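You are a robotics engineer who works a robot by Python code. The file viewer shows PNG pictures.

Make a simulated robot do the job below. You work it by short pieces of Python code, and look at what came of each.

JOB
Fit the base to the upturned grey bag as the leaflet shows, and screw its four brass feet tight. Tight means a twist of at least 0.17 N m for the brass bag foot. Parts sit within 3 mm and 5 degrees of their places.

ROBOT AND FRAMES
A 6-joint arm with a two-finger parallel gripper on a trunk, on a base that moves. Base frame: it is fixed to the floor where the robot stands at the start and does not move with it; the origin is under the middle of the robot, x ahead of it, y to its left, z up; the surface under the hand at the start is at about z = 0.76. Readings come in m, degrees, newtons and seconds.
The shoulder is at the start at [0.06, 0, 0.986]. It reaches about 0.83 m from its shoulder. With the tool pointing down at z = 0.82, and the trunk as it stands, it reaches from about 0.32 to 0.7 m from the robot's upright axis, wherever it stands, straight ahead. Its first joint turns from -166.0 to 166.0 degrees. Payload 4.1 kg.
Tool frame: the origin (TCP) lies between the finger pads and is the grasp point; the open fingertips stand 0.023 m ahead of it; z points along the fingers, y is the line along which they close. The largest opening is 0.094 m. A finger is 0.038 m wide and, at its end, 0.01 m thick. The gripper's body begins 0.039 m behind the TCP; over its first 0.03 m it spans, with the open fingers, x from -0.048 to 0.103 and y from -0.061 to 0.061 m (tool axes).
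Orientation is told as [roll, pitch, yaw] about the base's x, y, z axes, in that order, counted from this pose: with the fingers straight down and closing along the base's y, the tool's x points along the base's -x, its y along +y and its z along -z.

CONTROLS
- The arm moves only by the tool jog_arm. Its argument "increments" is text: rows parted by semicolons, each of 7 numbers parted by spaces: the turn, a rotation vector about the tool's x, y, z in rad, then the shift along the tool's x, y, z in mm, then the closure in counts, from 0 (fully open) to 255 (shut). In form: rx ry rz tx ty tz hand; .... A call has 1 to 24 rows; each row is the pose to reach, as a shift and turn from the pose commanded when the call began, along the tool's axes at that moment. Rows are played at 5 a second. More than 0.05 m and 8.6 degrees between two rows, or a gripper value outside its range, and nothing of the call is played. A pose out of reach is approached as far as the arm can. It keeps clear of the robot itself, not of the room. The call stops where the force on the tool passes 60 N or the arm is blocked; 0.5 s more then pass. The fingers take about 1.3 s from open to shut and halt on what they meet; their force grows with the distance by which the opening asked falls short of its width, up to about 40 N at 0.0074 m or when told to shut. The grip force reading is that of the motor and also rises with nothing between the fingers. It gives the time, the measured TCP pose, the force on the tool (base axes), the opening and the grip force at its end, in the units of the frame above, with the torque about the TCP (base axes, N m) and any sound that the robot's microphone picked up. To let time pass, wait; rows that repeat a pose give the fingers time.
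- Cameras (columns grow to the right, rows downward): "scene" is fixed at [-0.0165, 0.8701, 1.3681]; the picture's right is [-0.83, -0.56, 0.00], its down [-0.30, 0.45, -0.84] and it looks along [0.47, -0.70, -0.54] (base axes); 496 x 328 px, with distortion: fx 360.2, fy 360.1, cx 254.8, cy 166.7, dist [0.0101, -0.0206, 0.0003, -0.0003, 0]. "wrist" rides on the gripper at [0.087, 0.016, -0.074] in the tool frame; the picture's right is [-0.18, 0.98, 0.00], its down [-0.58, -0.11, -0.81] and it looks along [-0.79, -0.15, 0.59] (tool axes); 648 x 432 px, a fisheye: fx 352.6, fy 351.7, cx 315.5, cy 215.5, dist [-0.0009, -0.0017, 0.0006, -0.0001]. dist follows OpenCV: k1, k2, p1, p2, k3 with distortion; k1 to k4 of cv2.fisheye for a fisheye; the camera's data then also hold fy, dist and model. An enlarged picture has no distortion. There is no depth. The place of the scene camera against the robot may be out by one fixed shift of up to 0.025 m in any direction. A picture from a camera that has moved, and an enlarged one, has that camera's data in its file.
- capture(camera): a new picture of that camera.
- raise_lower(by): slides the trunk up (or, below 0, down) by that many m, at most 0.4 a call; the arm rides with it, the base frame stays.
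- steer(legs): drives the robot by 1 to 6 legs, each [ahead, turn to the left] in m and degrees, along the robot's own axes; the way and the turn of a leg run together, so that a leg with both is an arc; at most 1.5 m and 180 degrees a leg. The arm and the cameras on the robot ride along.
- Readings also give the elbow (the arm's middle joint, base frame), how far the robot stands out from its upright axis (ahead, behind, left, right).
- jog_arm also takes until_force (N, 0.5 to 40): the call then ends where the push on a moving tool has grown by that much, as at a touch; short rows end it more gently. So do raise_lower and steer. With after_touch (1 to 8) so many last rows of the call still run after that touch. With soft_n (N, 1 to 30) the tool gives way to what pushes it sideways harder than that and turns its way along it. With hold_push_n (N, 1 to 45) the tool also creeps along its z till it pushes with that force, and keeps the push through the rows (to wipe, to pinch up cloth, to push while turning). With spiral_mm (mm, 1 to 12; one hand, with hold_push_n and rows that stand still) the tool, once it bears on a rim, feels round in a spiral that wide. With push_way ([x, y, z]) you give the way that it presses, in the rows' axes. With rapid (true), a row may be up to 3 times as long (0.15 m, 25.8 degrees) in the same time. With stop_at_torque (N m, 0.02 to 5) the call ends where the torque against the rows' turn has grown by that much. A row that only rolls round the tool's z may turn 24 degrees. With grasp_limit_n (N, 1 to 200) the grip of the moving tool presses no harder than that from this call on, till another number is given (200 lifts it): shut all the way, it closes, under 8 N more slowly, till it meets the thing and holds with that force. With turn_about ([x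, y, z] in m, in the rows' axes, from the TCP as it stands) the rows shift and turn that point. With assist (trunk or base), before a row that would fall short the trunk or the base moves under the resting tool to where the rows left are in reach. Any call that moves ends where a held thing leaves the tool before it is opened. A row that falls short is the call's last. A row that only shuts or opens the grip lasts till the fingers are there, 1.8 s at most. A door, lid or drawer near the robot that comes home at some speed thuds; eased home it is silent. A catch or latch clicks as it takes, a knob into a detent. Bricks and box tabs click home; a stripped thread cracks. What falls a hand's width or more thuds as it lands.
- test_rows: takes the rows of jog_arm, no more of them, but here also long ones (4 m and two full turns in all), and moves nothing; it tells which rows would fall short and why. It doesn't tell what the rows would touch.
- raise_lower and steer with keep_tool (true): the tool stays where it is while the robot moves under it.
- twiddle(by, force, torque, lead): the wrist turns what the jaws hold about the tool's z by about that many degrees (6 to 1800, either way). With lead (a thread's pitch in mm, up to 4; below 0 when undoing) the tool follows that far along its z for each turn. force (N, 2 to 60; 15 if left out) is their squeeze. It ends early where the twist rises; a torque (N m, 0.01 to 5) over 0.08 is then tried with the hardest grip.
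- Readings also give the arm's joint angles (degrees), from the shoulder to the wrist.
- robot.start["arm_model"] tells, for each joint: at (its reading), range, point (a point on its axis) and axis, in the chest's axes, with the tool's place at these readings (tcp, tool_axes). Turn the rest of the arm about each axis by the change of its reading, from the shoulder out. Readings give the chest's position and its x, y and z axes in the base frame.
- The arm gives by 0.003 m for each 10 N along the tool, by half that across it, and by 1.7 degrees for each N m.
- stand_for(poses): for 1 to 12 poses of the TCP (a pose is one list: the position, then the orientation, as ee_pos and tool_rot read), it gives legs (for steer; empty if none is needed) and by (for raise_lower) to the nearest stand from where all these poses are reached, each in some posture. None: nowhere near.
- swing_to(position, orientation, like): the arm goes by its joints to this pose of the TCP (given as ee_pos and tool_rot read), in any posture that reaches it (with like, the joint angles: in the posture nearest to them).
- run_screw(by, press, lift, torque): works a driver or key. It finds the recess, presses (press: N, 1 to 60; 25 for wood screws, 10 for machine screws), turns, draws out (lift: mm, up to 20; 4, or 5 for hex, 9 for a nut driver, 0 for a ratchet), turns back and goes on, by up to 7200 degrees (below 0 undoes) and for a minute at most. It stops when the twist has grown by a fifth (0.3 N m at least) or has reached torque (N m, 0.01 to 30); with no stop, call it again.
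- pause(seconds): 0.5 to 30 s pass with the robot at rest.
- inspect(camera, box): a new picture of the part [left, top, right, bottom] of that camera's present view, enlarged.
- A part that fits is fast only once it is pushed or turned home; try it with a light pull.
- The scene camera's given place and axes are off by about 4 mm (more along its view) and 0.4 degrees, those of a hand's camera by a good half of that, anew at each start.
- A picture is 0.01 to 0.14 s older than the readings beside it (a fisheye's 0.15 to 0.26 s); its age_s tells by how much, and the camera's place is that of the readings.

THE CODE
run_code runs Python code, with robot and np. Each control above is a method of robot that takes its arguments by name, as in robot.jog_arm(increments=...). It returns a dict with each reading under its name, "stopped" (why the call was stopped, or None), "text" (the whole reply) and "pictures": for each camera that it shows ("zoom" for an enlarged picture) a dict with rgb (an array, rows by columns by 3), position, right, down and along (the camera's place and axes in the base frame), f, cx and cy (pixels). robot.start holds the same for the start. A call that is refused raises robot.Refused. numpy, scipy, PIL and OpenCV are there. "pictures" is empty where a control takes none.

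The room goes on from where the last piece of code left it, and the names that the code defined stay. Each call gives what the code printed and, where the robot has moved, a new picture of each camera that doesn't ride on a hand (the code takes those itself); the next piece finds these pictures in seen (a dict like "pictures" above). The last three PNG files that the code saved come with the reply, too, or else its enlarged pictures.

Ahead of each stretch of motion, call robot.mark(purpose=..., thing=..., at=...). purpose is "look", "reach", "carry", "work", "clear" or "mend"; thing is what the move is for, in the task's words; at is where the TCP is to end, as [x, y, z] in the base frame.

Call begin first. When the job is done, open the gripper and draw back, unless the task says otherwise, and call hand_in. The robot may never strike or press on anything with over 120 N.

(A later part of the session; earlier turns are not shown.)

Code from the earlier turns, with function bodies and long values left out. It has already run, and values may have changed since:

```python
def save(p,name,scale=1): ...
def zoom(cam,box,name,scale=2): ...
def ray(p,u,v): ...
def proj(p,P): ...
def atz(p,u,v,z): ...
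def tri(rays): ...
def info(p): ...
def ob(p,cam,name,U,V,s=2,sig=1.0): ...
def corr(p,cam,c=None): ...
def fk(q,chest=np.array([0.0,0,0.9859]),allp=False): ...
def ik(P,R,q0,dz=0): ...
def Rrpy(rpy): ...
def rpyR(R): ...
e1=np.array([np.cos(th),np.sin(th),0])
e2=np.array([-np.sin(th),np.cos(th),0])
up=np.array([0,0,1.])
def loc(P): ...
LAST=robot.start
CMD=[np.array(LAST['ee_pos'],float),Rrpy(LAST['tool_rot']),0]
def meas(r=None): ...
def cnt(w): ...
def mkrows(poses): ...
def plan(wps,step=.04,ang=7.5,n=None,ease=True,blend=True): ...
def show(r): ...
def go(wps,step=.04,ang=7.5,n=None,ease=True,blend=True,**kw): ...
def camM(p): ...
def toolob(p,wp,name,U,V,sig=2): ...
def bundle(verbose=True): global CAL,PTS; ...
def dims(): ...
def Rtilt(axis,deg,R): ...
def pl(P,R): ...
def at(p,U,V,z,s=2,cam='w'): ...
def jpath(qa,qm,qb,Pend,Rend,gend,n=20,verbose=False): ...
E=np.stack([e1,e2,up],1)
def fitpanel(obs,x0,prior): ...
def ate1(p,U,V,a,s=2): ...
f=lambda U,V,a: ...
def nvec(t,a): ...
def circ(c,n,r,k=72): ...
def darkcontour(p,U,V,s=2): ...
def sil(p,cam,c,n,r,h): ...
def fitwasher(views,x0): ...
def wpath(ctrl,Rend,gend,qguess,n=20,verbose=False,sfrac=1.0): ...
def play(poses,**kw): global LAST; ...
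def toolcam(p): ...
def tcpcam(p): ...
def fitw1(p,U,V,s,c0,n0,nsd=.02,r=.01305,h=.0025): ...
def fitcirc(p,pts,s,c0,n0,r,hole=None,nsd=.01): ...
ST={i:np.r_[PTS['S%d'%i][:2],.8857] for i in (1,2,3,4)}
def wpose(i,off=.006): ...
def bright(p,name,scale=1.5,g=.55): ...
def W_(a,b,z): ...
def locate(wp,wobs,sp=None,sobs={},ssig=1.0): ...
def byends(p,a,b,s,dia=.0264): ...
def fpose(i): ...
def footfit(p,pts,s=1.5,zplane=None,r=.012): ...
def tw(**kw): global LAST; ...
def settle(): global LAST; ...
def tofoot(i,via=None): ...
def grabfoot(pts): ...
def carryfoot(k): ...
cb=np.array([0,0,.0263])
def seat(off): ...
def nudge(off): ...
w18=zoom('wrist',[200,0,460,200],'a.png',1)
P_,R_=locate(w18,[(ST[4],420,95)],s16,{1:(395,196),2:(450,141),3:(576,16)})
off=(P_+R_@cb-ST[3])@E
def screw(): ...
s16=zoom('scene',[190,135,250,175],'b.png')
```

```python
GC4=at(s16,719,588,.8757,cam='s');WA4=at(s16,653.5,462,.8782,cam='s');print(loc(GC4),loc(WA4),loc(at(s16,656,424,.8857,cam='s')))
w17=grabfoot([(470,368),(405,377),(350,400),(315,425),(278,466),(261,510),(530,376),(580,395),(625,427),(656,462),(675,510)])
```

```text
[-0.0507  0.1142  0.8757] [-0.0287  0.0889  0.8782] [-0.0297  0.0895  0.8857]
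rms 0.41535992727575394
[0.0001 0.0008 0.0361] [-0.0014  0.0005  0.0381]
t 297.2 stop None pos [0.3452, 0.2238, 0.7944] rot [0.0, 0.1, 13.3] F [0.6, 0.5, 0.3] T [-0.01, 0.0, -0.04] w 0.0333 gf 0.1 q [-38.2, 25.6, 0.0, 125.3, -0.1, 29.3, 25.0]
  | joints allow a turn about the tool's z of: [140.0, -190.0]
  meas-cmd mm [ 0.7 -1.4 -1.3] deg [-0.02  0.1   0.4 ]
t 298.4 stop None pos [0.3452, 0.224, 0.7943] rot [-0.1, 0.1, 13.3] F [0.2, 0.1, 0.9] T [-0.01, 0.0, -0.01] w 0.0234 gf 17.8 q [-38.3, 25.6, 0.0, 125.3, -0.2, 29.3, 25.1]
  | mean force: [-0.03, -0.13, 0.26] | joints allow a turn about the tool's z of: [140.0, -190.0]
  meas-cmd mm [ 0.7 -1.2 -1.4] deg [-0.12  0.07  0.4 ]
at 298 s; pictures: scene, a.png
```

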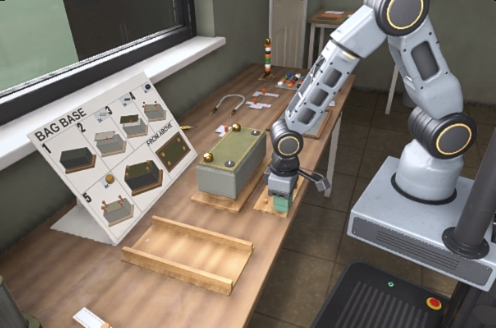

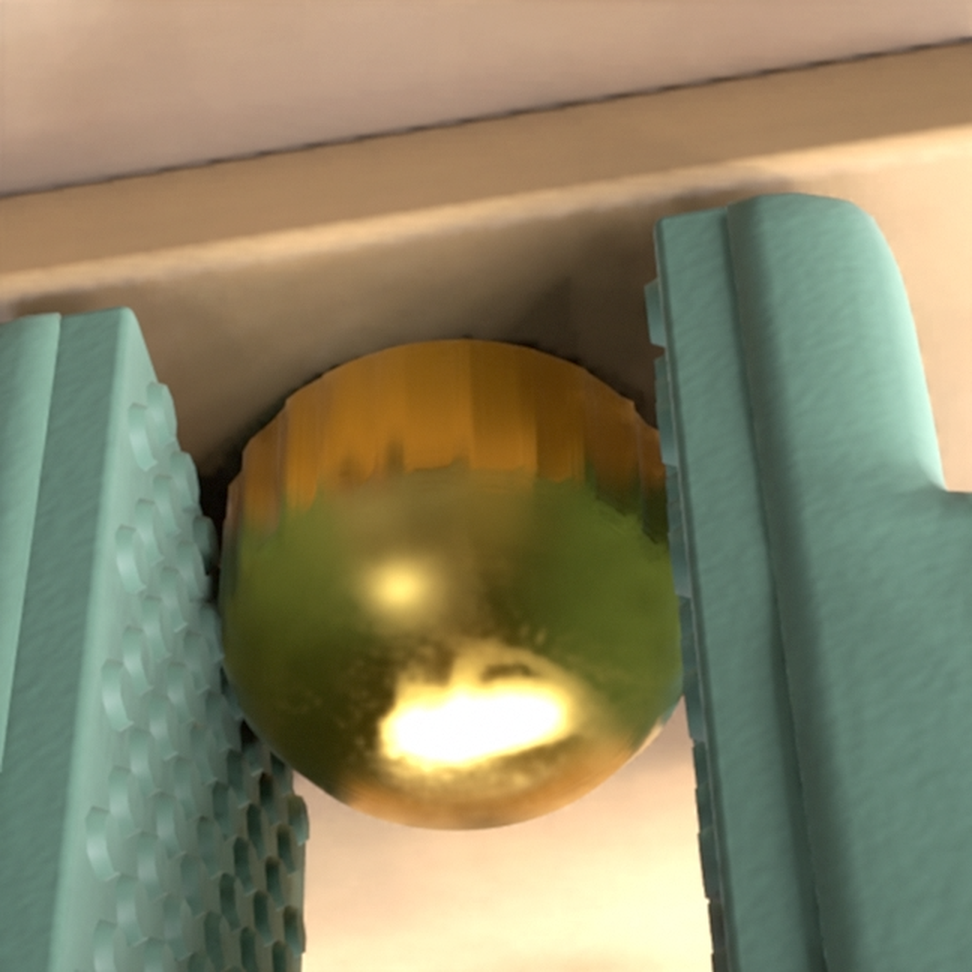

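```python
a,b=footfit(w17,[(460,338),(400,345),(340,365),(287,402),(245,447),(229,492),(530,347),(583,368),(634,402),(657,430)],zplane=.768);print(a,b)
cb=np.array([.0005,0,.0253])
carryfoot(4)
w18=zoom('wrist',[230,40,450,240],'a.png',2);bright(w18,'a.png',2,.8)
s16=zoom('scene',[205,130,265,170],'b.png')
```

```text
rms 0.6192951173866562
[0.0006 0.0001 0.0251] [0.0008 0.0001 0.0248]
t 300.9 stop None pos [0.4769, 0.2643, 0.9142] rot [-0.1, -0.1, 13.3] F [-0.6, -0.3, -0.2] T [-0.02, -0.05, 0.02] w 0.0234 gf 17.1 q [-32.4, 30.0, 0.0, 91.0, 0.0, 59.0, 19.1]
  | joints allow a turn about the tool's z of: [150.0, -190.0]
  meas-cmd mm [-0.5 -3.2 -0.8] deg [-0.07 -0.12  0.4 ]
settled [0.4772, 0.2645, 0.9137] [-0.1, -0.1, 13.3] [-0.04, -0.2, -0.12]
at 301 s; pictures: scene, a.png, b.png
```

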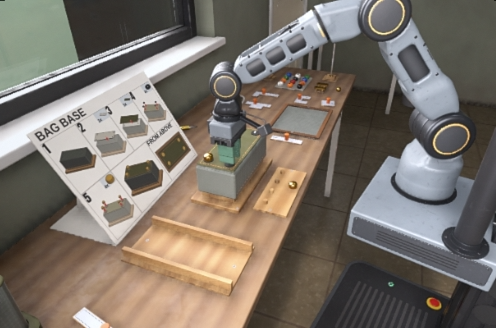

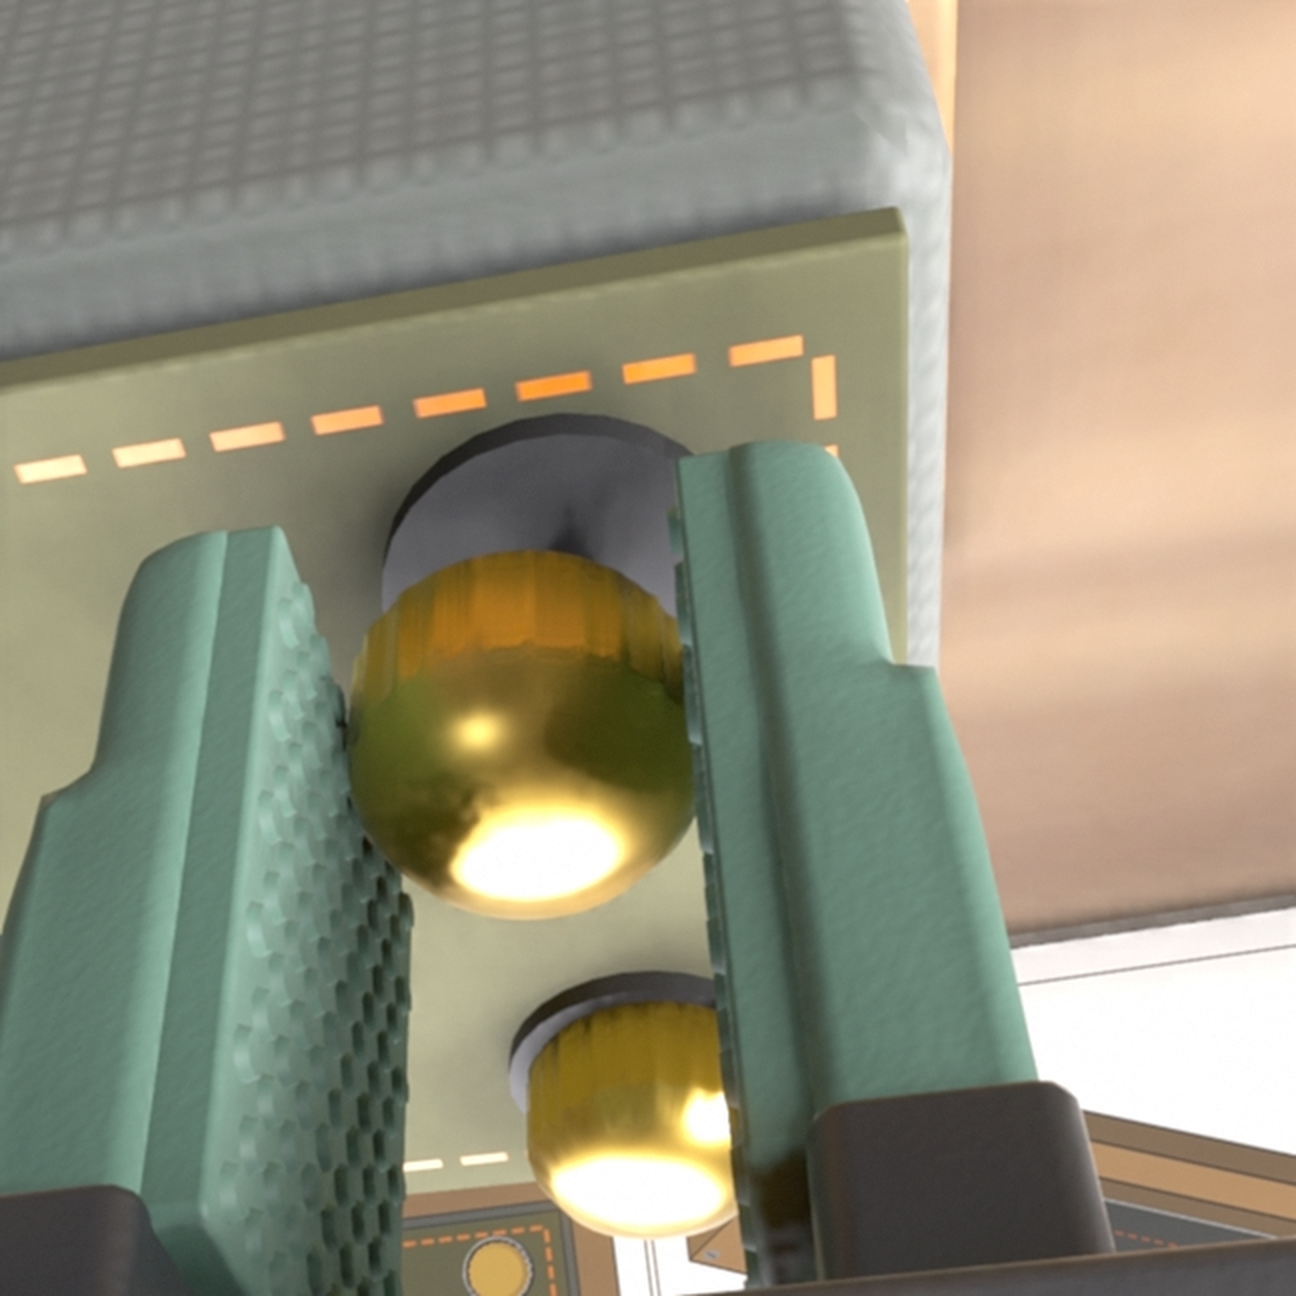

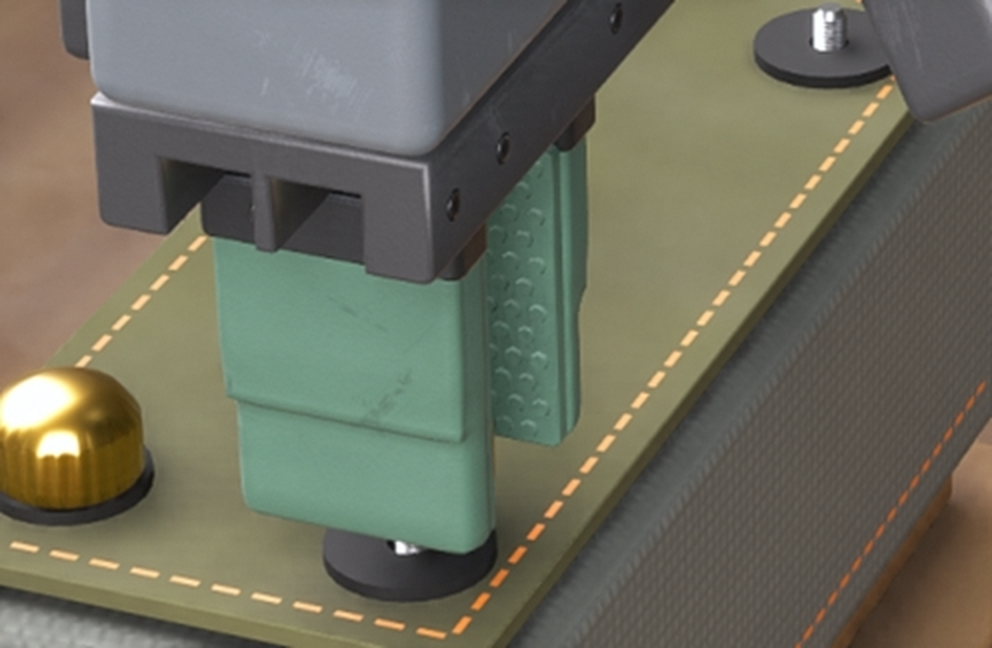

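```python
P_,R_=locate(w18,[(GC4,904,234),(WA4-e1*.01315,550,433,e2),(WA4-e2*.01315,383,605,e1)],s16,{1:(453,204),2:(503,148),3:(615,18)});off=(P_+R_@cb-ST[4])@E;print(off*1000)
r=seat(off*[1,.85,1]+[.0009,0,0])
w18=zoom('wrist',[230,40,450,240],'a.png',2);bright(w18,'a.png',2,.8)
s16=zoom('scene',[205,130,265,170],'b.png')
```

```text
res [ 0.1 -2.6 -1.6 -1.1  0.5  0.5  0.5  0.2  2.   0.   0.3  0.2  0.2 -1.2  1.4  0.8] d [1.  0.5 0.6] [-0.14  0.16  0.09]
[ 0.1894 -3.2701  3.7839]
t 303.4 stop stopped in row 7: the force on the tool changed by as much as was asked; the commanded pose now lies on the row's line, as far along as the tool got pos [0.4761, 0.2673, 0.9084] rot [-0.2, -0.1, 13.3] F [0.5, -0.5, 0.0] T [-0.01, -0.04, -0.01] w 0.0234 gf 17.4 q [-32.8, 30.5, 0.0, 91.2, -0.1, 58.3, 19.6]
  | joints allow a turn about the tool's z of: [150.0, -190.0]
  meas-cmd mm [0. 0. 0.] deg [0. 0. 0.]
at 303 s; pictures: scene, a.png, b.png
```

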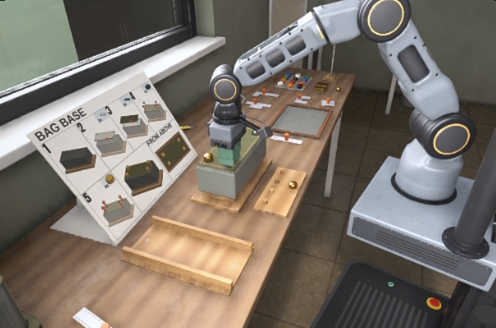

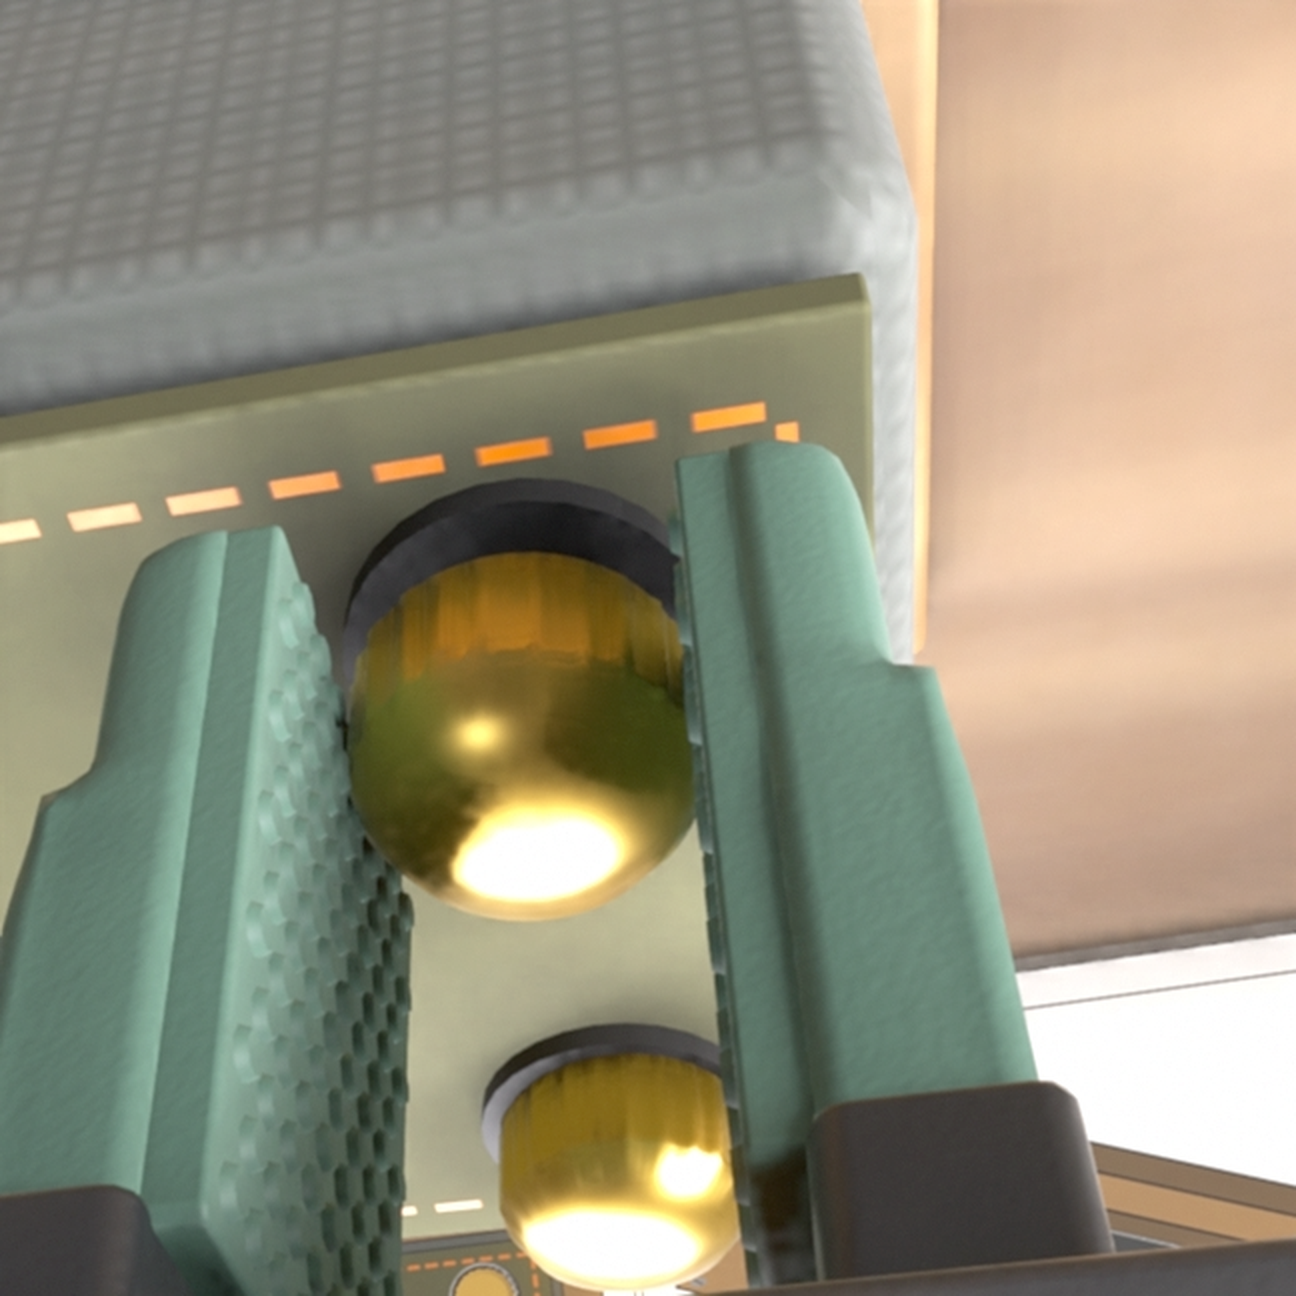

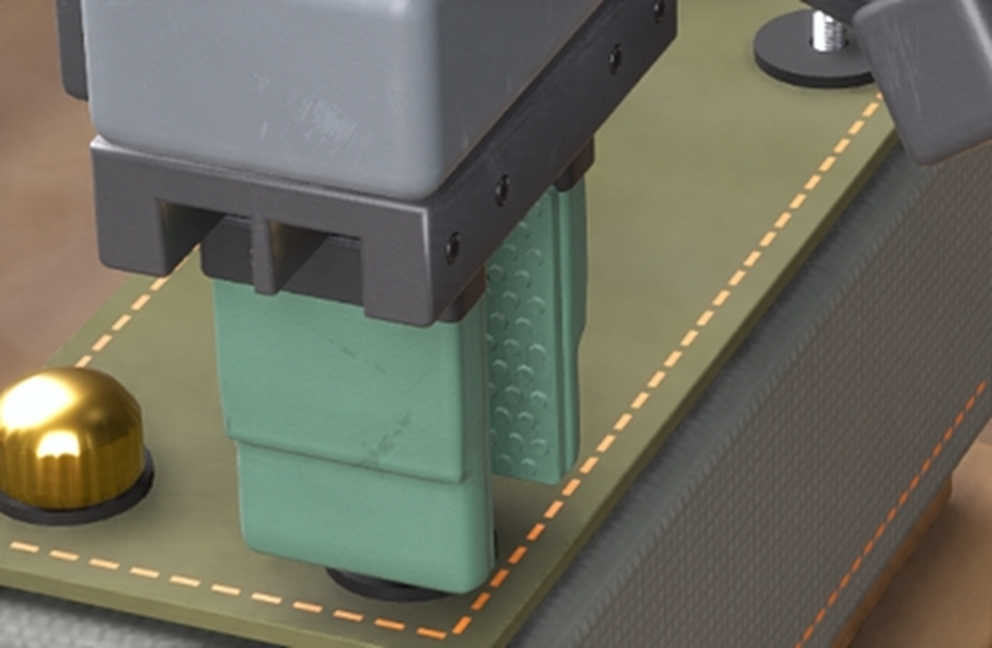

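```python
P_,R_=locate(w18,[(GC4,869,302),(WA4-e1*.01315,515,501,e2),(WA4-e2*.01315,343,670,e1)],s16,{1:(452,247),2:(502,189),3:(615,59),4:(658,8)});off=(P_+R_@cb-ST[4])@E;print(off*1000)
if np.abs(off[:2]).max()<.001 and off[2]<0:
    r=screw()
    if r['stopped'] is None: r=tw(by=720,force=15,torque=.26,lead=1.0)
    w19=zoom('wrist',[260,60,390,190],'a.png',1.2)
    s16=zoom('scene',[205,135,265,175],'b.png')
```

```text
res [-0.3 -2.3 -0.5 -0.3  0.6  0.9  0.5  1.2  1.2  0.2  1.8  0.1  0.4 -0.   0.2 -0.9  2.2  1. ] d [ 1.1 -0.3  0.5] [-0.11  0.25  0.12]
[-0.7328 -0.3443 -1.5736]
t 305.4 stop None pos [0.4764, 0.2674, 0.908] rot [-0.2, 0.1, -127.2] F [1.0, -2.5, 2.3] T [-0.16, -0.14, 0.06] w 0.0228 gf 38.6 q [-32.7, 30.6, 0.0, 91.0, 0.2, 58.3, 159.8]
  | joints allow a turn about the tool's z of: [10.0, -330.0]
  meas-cmd mm [0. 0. 0.] deg [0. 0. 0.]
t 362.3 stop None pos [0.4774, 0.268, 0.904] rot [-0.7, 0.2, -117.7] F [0.4, -0.2, -0.4] T [0.01, -0.02, -0.04] w 0.0364 gf 0.0 q [-32.5, 31.0, 0.0, 91.3, 0.8, 57.8, 149.8]
  | mean force: [-0.16, 0.12, 0.07] | fingers rolled: 1250.0 | strokes: 8
t 379.2 stop the twist at the wrist rose to the torque asked for pos [0.4758, 0.2683, 0.9034] rot [0.1, 0.4, 23.7] F [-0.7, -0.1, -0.9] T [0.0, 0.0, 0.07] w 0.0371 gf 0.1 q [-32.7, 31.2, 0.0, 91.0, 0.2, 58.2, 8.9]
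  | mean force: [-0.49, -0.29, -0.19] | fingers rolled: 64.0 | strokes: 3
at 379 s; pictures: scene, a.png, b.png
```

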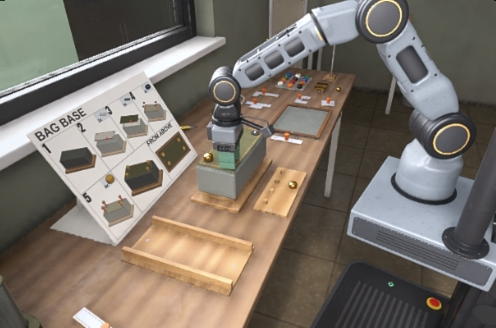

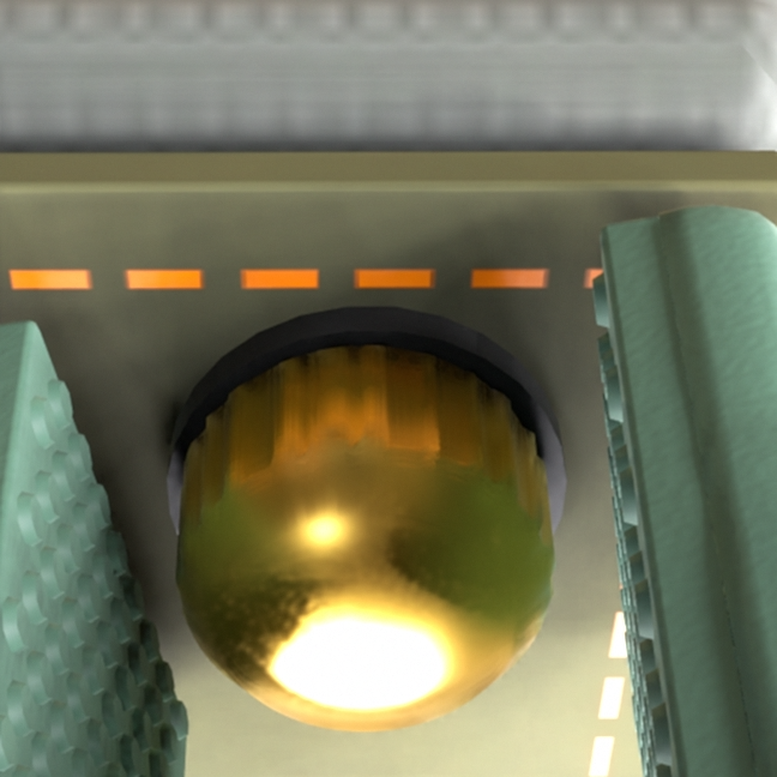

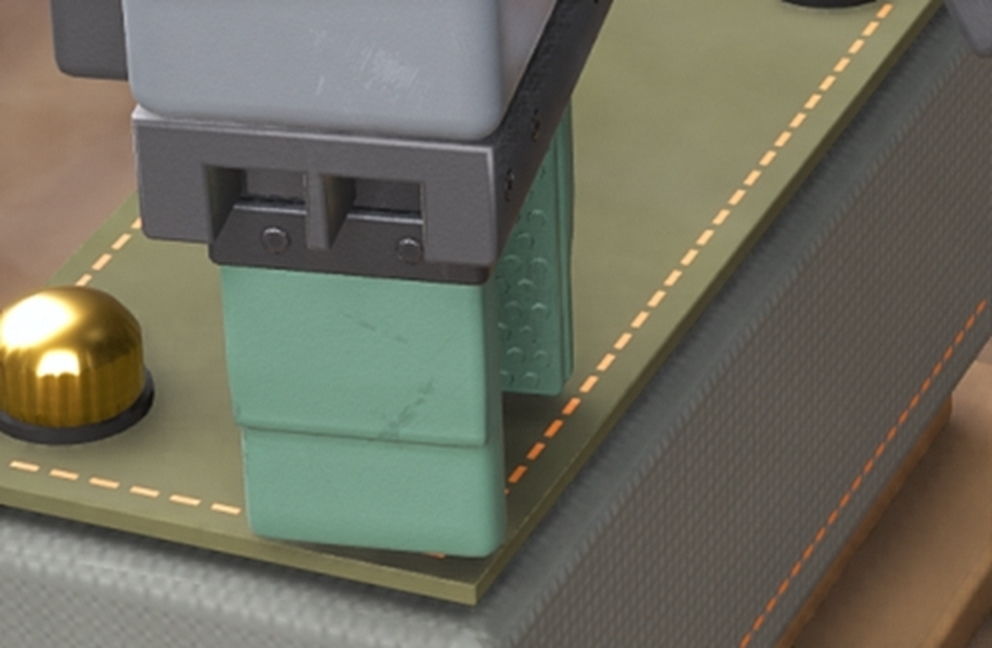

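```python
w16=tofoot(2)
s16=zoom('scene',[220,112,280,152],'b.png')
```

```text
t 380.2 stop None pos [0.4749, 0.2676, 0.9272] rot [0.1, 0.4, 23.7] F [0.5, 0.2, 0.6] T [-0.01, 0.01, -0.01] w 0.0371 gf 0.0 q [-32.7, 29.3, 0.0, 89.9, 0.2, 61.2, 8.9]
  | joints allow a turn about the tool's z of: [160.0, -180.0]
  meas-cmd mm [-0.9 -0.7  1.8] deg [0. 0. 0.]
t 382.7 stop None pos [0.3662, 0.1304, 0.8072] rot [0.2, -0.1, 13.1] F [0.5, -0.1, -0.2] T [-0.01, -0.01, -0.02] w 0.0311 gf 0.1 q [-23.0, 19.9, 0.0, 131.6, 0.2, 28.4, 9.8]
  | joints allow a turn about the tool's z of: [160.0, -180.0]
  meas-cmd mm [-0.1 -0.1 -0.3] deg [ 0.22 -0.05  0.2 ]
settled [0.3658, 0.1302, 0.807] [0.2, -0.1, 13.1] [-0.06, 0.05, -0.24]
at 383 s; pictures: scene, a.png, b.png
```

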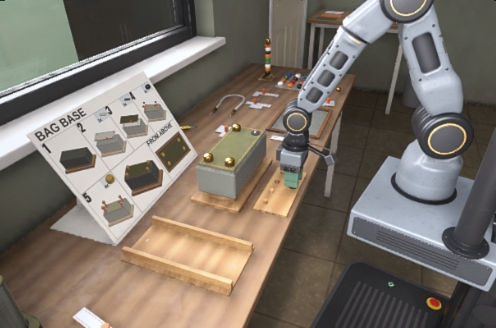

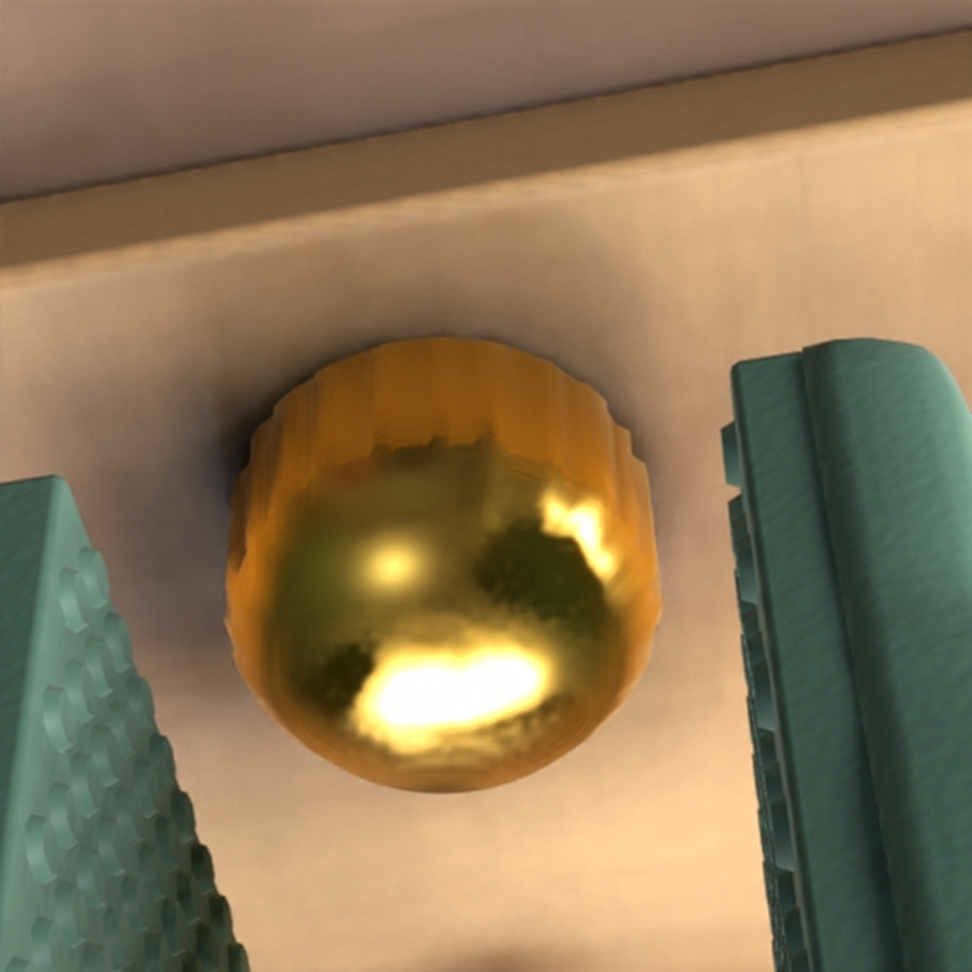

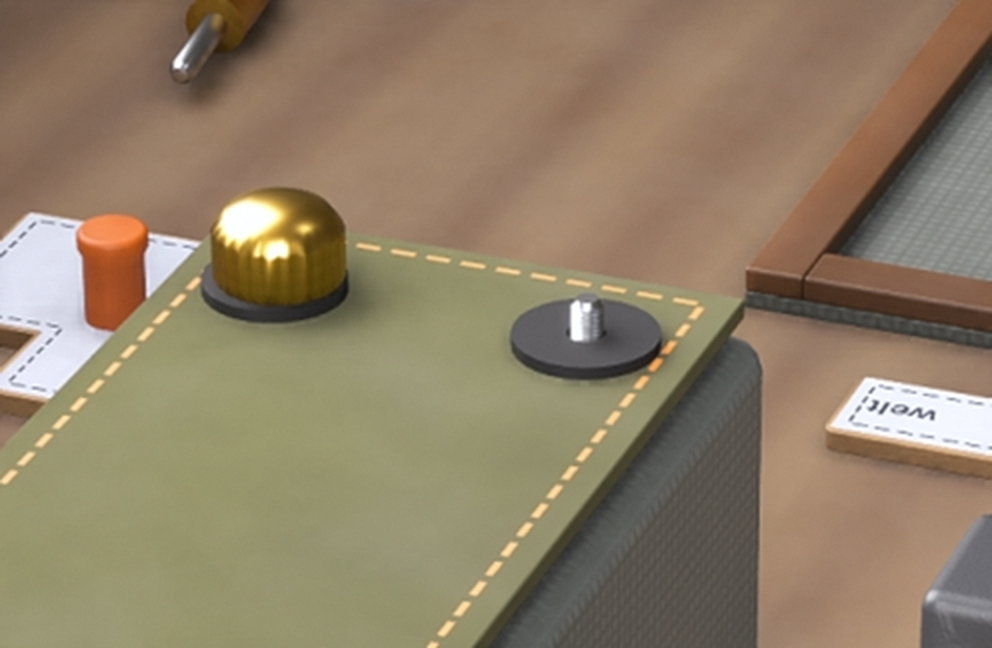

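```python
GC2=at(s16,744,297,.8757,cam='s');WA2=at(s16,586.5,334,.8782,cam='s');print(loc(GC2),loc(WA2),loc(at(s16,586,299,.8857,cam='s')))
w17=grabfoot([(440,336),(375,346),(318,371),(274,405),(250,440),(234,485),(500,343),(555,363),(603,397),(630,432),(647,468)])
```

```text
[-0.0492 -0.1189  0.8757] [-0.0294 -0.0907  0.8782] [-0.0297 -0.0896  0.8857]
rms 0.30446619692564375
[ 0.0014 -0.0004  0.0374] [ 0.0003 -0.0006  0.0389]
t 384.4 stop None pos [0.3675, 0.1292, 0.7961] rot [0.2, -0.1, 13.1] F [0.5, 0.7, 0.9] T [0.02, -0.04, 0.02] w 0.0311 gf 0.1 q [-23.0, 21.8, 0.0, 131.6, 0.3, 26.4, 9.8]
  | joints allow a turn about the tool's z of: [160.0, -180.0]
  meas-cmd mm [ 1.8 -0.6  1.4] deg [ 0.22 -0.05  0.2 ]
t 385.6 stop None pos [0.3676, 0.1294, 0.7959] rot [0.2, -0.1, 13.1] F [-0.2, -0.5, 0.6] T [-0.01, 0.04, 0.01] w 0.0225 gf 18.1 q [-23.1, 21.9, 0.0, 131.6, 0.2, 26.4, 9.9]
  | mean force: [-0.27, -0.11, -0.01] | joints allow a turn about the tool's z of: [160.0, -180.0]
  meas-cmd mm [ 1.9 -0.4  1.2] deg [ 0.22 -0.05  0.2 ]
at 386 s; pictures: scene, a.png
```

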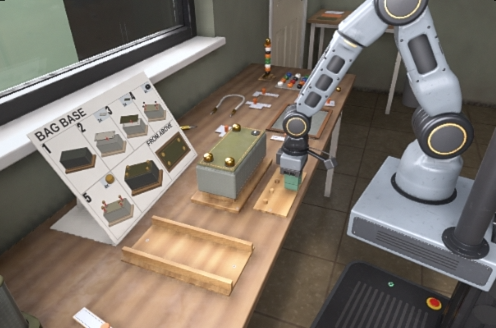

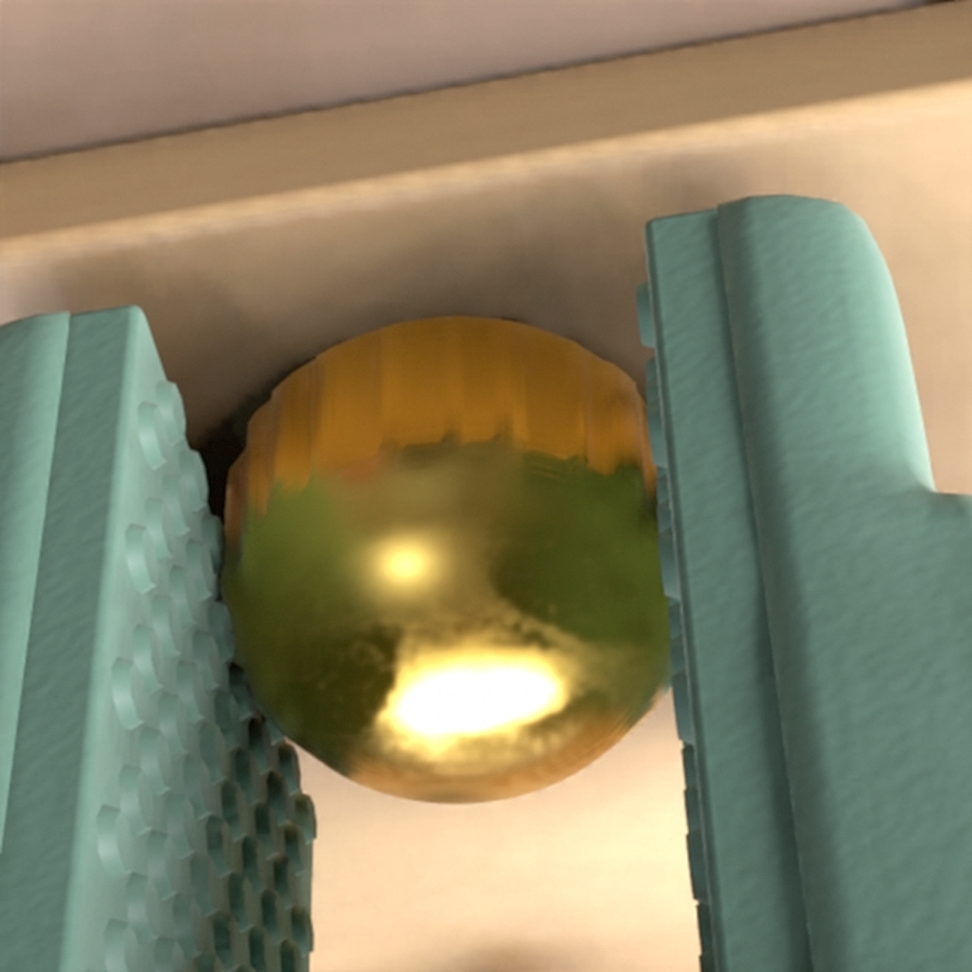

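```python
a,b=footfit(w17,[(460,316),(385,326),(320,355),(275,390),(250,422),(230,470),(520,322),(570,339),(620,369),(640,392)],zplane=.768);print(a,b)
cb=.5*a+.5*b;cb[1]=0
carryfoot(2)
w18=zoom('wrist',[190,40,410,240],'a.png',2);bright(w18,'a.png',2,.8)
s16=zoom('scene',[225,103,285,143],'b.png');bright(s16,'b.png',2,.8)
```

```text
rms 0.608768424464651
[ 0.     -0.0001  0.0276] [ 0.0004 -0.      0.0271]
t 388.2 stop None pos [0.5185, 0.0925, 0.9186] rot [0.2, 0.0, 13.1] F [-0.1, 0.9, -0.7] T [0.03, 0.01, -0.01] w 0.0225 gf 17.8 q [-11.4, 25.1, 0.0, 98.0, 0.1, 56.9, -1.7]
  | joints allow a turn about the tool's z of: [170.0, -170.0]
  meas-cmd mm [ 1.3 -0.4  1.5] deg [0.19 0.04 0.2 ]
settled [0.5181, 0.0926, 0.919] [0.2, -0.1, 13.1] [-0.08, 0.05, -0.38]
at 389 s; pictures: scene, a.png, b.png
```

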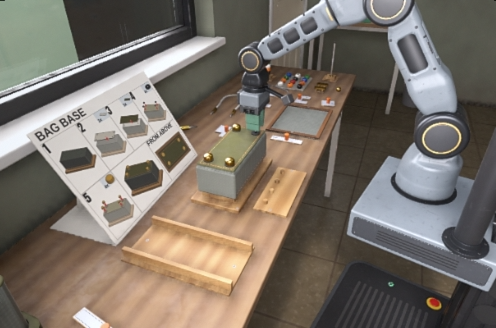

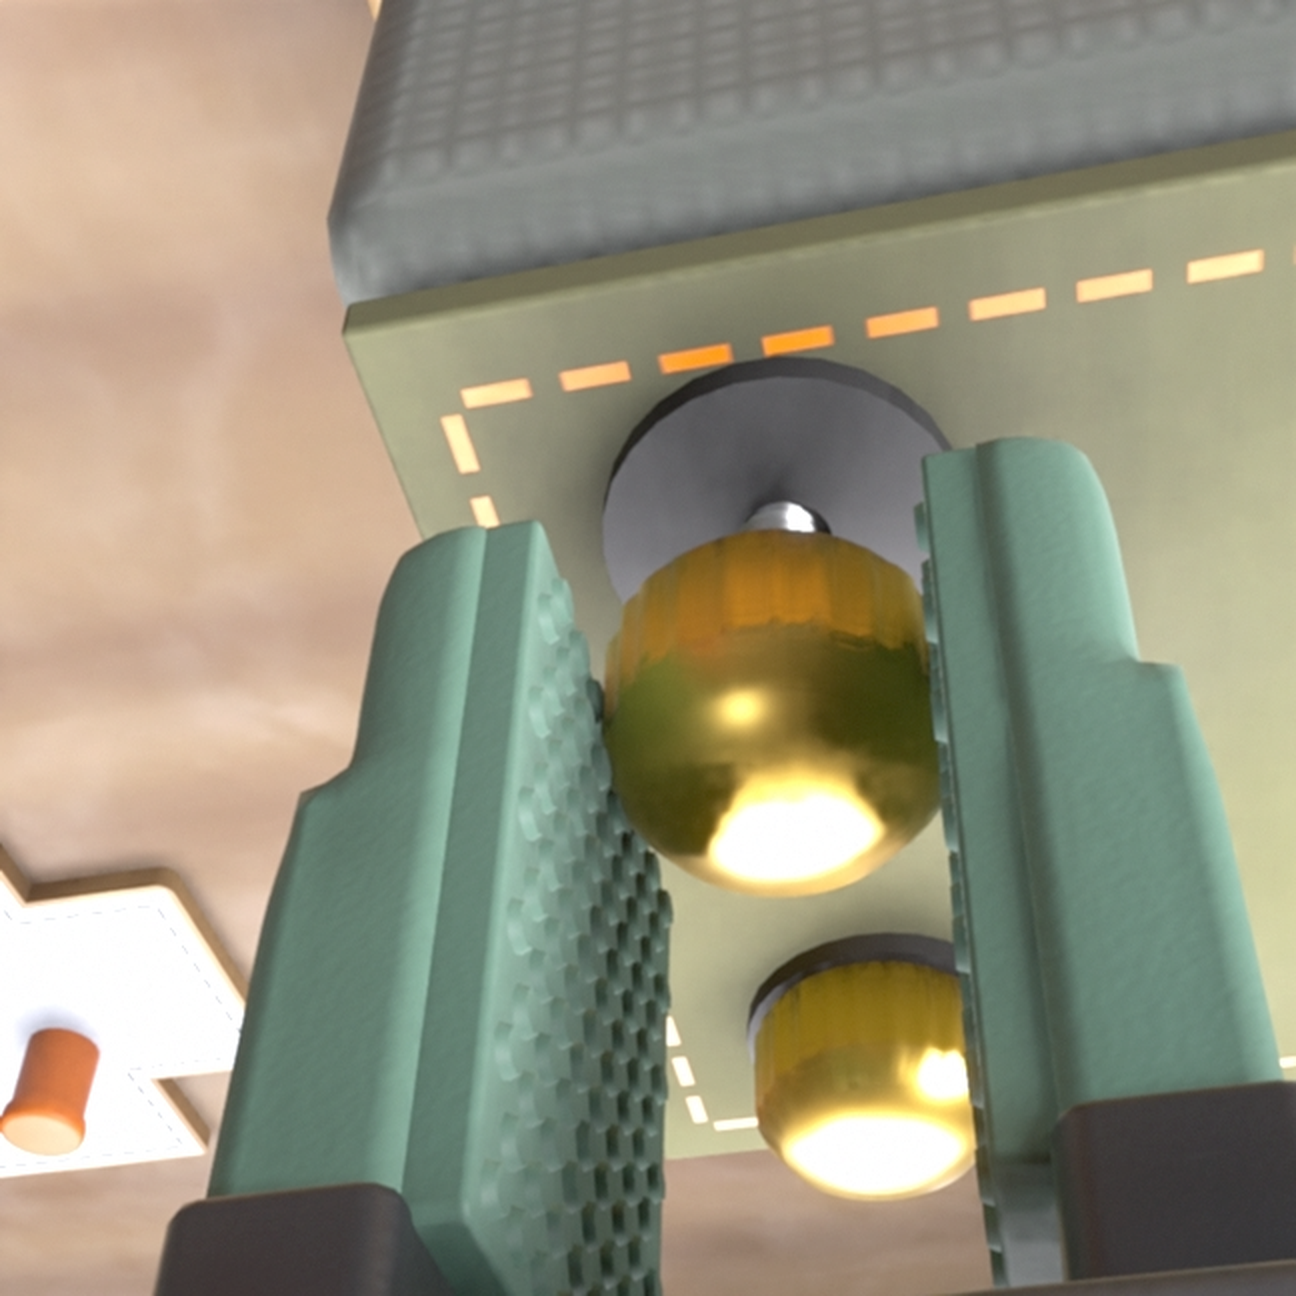

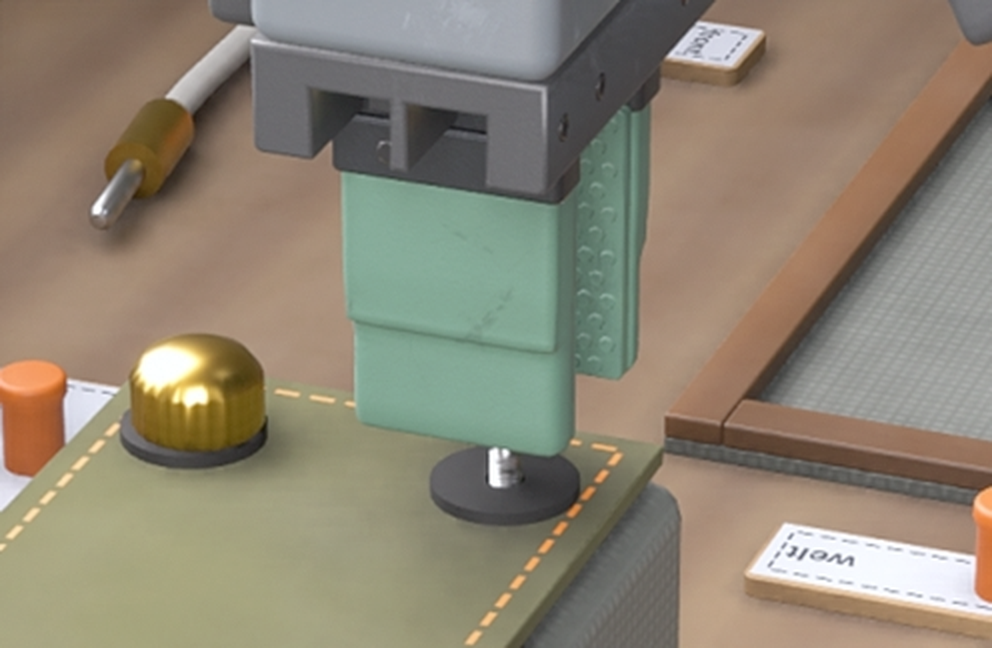

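```python
import inspect as _i
GCt=W_(-.0503,-.1165,.8757)
for name,wobs in dict(
  all=[(GCt,343,334),(WA2-e1*.01315,770,379,e2),(WA2+e2*.0014-e2*.01315,604,555,e1),(ST[2],783,520,up)],
  all0=[(GCt,343,334),(WA2-e1*.01315,770,379,e2),(WA2-e2*.01315,604,555,e1),(ST[2],783,520,up)],
  nog=[(WA2-e1*.01315,770,379,e2),(WA2+e2*.0014-e2*.01315,604,555,e1),(ST[2],783,520,up)]).items():
    P_,R_=locate(w18,wobs,s16,{1:(563,127),2:(600,85)}); off=(P_+R_@cb-ST[2])@E
    print(name,off*1000)
print(loc(ST[2]),loc(WA2))
```

```text
res [-1.3 -1.3 -1.3  2.4 -1.4  0.7  0.1  1.   0.8  0.3  0.3  0.3  0.   1.1 -0.8] d [1.2 0.6 0.9] [ 0.    0.12 -0.09]
all [ 0.7986 -0.6065  6.3431]
res [ 1.3 -2.2 -0.7 -3.7  1.7  0.7 -0.1  1.   0.7  0.4  0.1  0.3  0.2  0.8 -1.4] d [1.4 0.1 0.8] [ 0.03  0.09 -0.16]
all0 [ 0.9847 -1.1052  6.1732]
res [ 0.1  2.1 -1.9  0.3  0.3  0.5  1.   0.4  0.3  0.3  0.2  0.7 -0.1] d [1.4 0.6 0.9] [ 0.02  0.08 -0.02]
nog [ 1.0572 -0.5679  6.2679]
[-0.0298 -0.0895  0.8857] [-0.0294 -0.0907  0.8782]
at 389 s; pictures: none, as the robot has not moved
```

```python
off=np.array([.00095,-.0006,.00625])
o=off*[1,.85,1]+[.0009,0,0]
robot.mark(purpose='carry',thing='brass foot',at=list(map(float,CMD[0]-E[:,:2]@o[:2]-up*(o[2]+.002))))
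r=seat(o)
settle()
w19=zoom('wrist',[190,40,410,240],'w19.png',2)
s17=zoom('scene',[225,103,285,143],'s17.png',2)
```

```text
t 390.8 stop stopped in row 8: the force on the tool changed by as much as was asked; the commanded pose now lies on the row's line, as far along as the tool got pos [0.5159, 0.0931, 0.911] rot [0.2, -0.1, 13.1] F [0.5, -0.1, 0.8] T [-0.01, -0.03, -0.03] w 0.0225 gf 18.6 q [-11.4, 25.4, 0.0, 98.9, 0.1, 55.6, -1.6]
  | joints allow a turn about the tool's z of: [170.0, -170.0]
  meas-cmd mm [0. 0. 0.] deg [0. 0. 0.]
settled [0.5159, 0.0932, 0.911] [0.2, -0.1, 13.1] [-0.14, -0.15, 0.25]
at 391 s; pictures: scene, w19.png, s17.png
```

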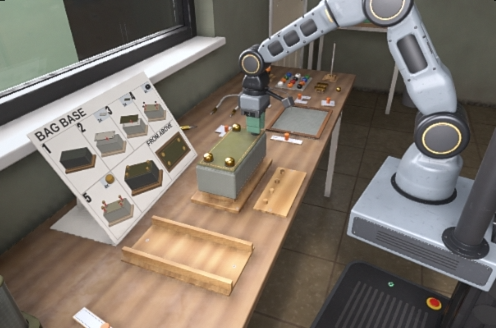

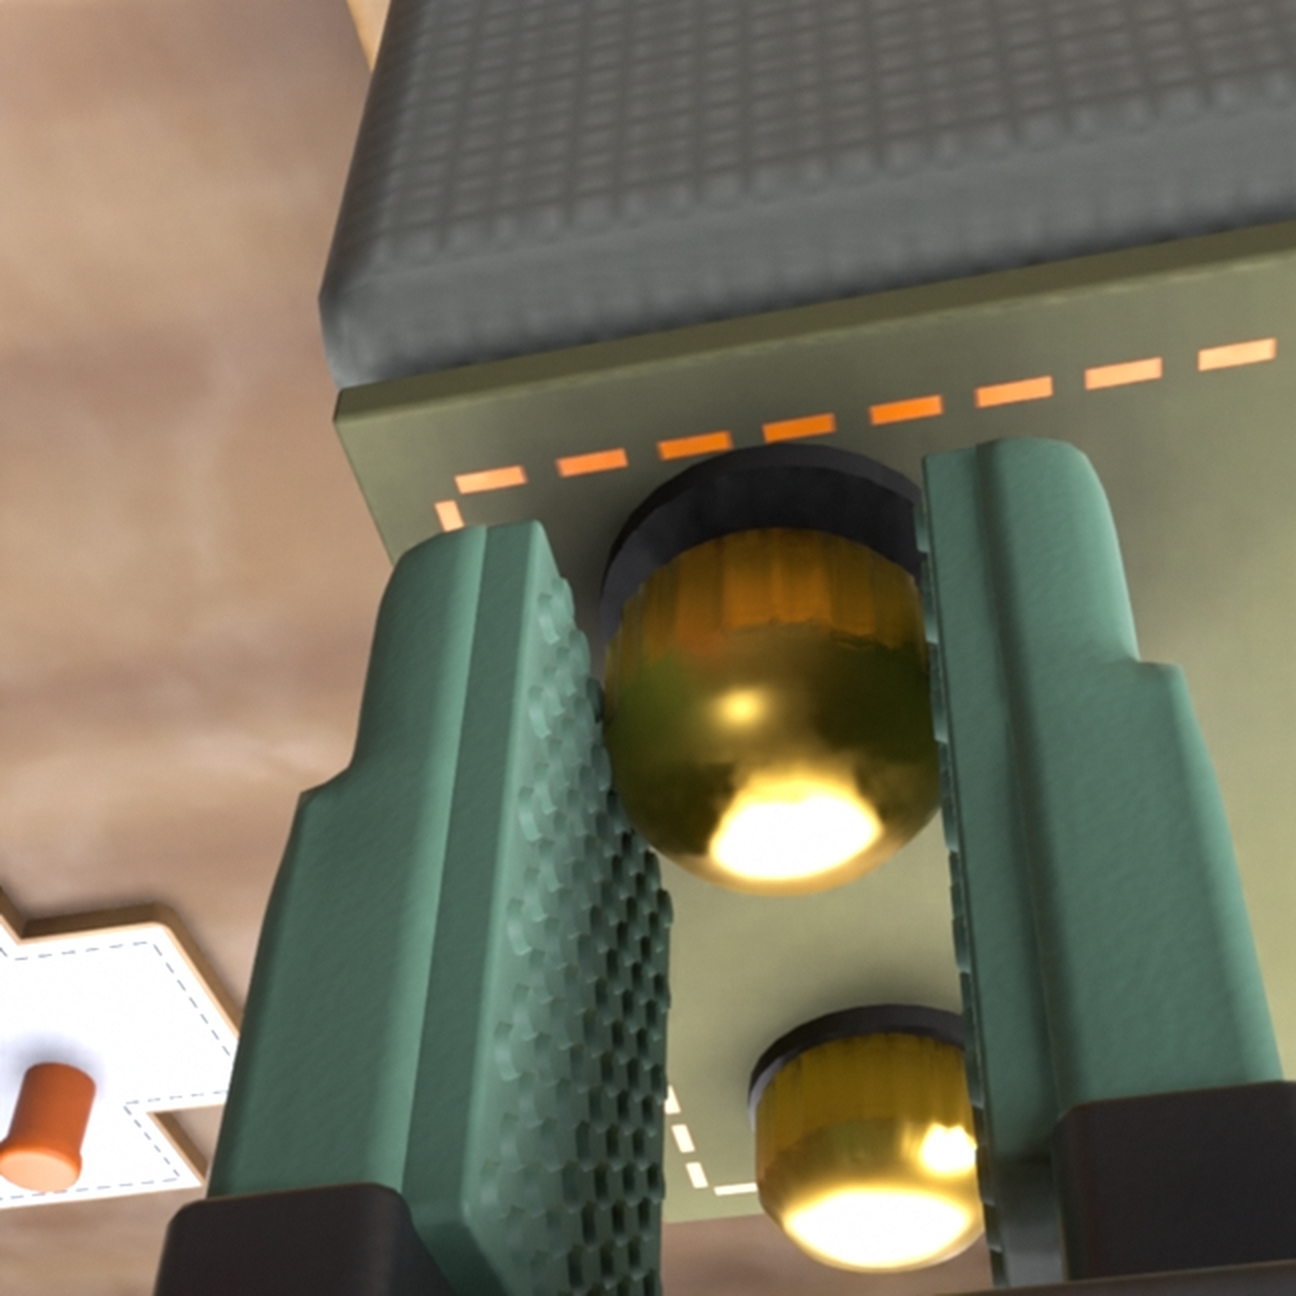

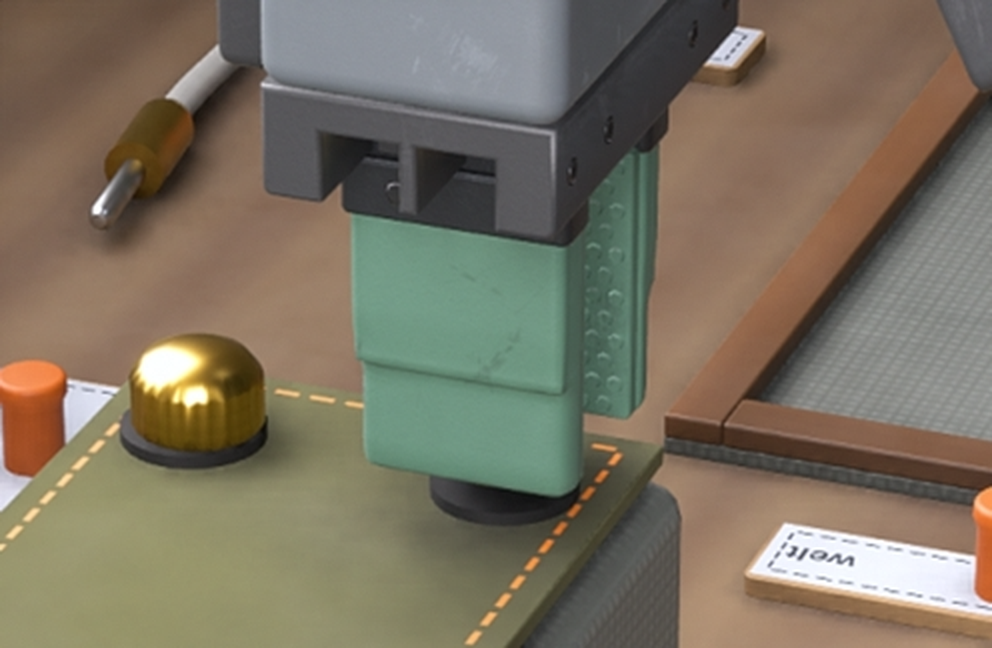

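```python
wobs=[(GCt,334,422),(WA2-e1*.01315,780,465,e2),(WA2+e2*.0009-e2*.01315,601,620,e1)]
P_,R_=locate(w19,wobs,s17,{1:(572,171),2:(608,130)}); off=(P_+R_@cb-ST[2])@E
print(off*1000)
```

```text
res [ 0.6 -2.4 -1.3 -1.1  0.6  0.6  1.2  0.7  0.3  0.5  0.1  0.5  1.  -1.4] d [1.2 1.1 0.3] [ 0.06  0.12 -0.16]
[-0.639  -0.7442 -1.5025]
at 391 s; pictures: none, as the robot has not moved
```

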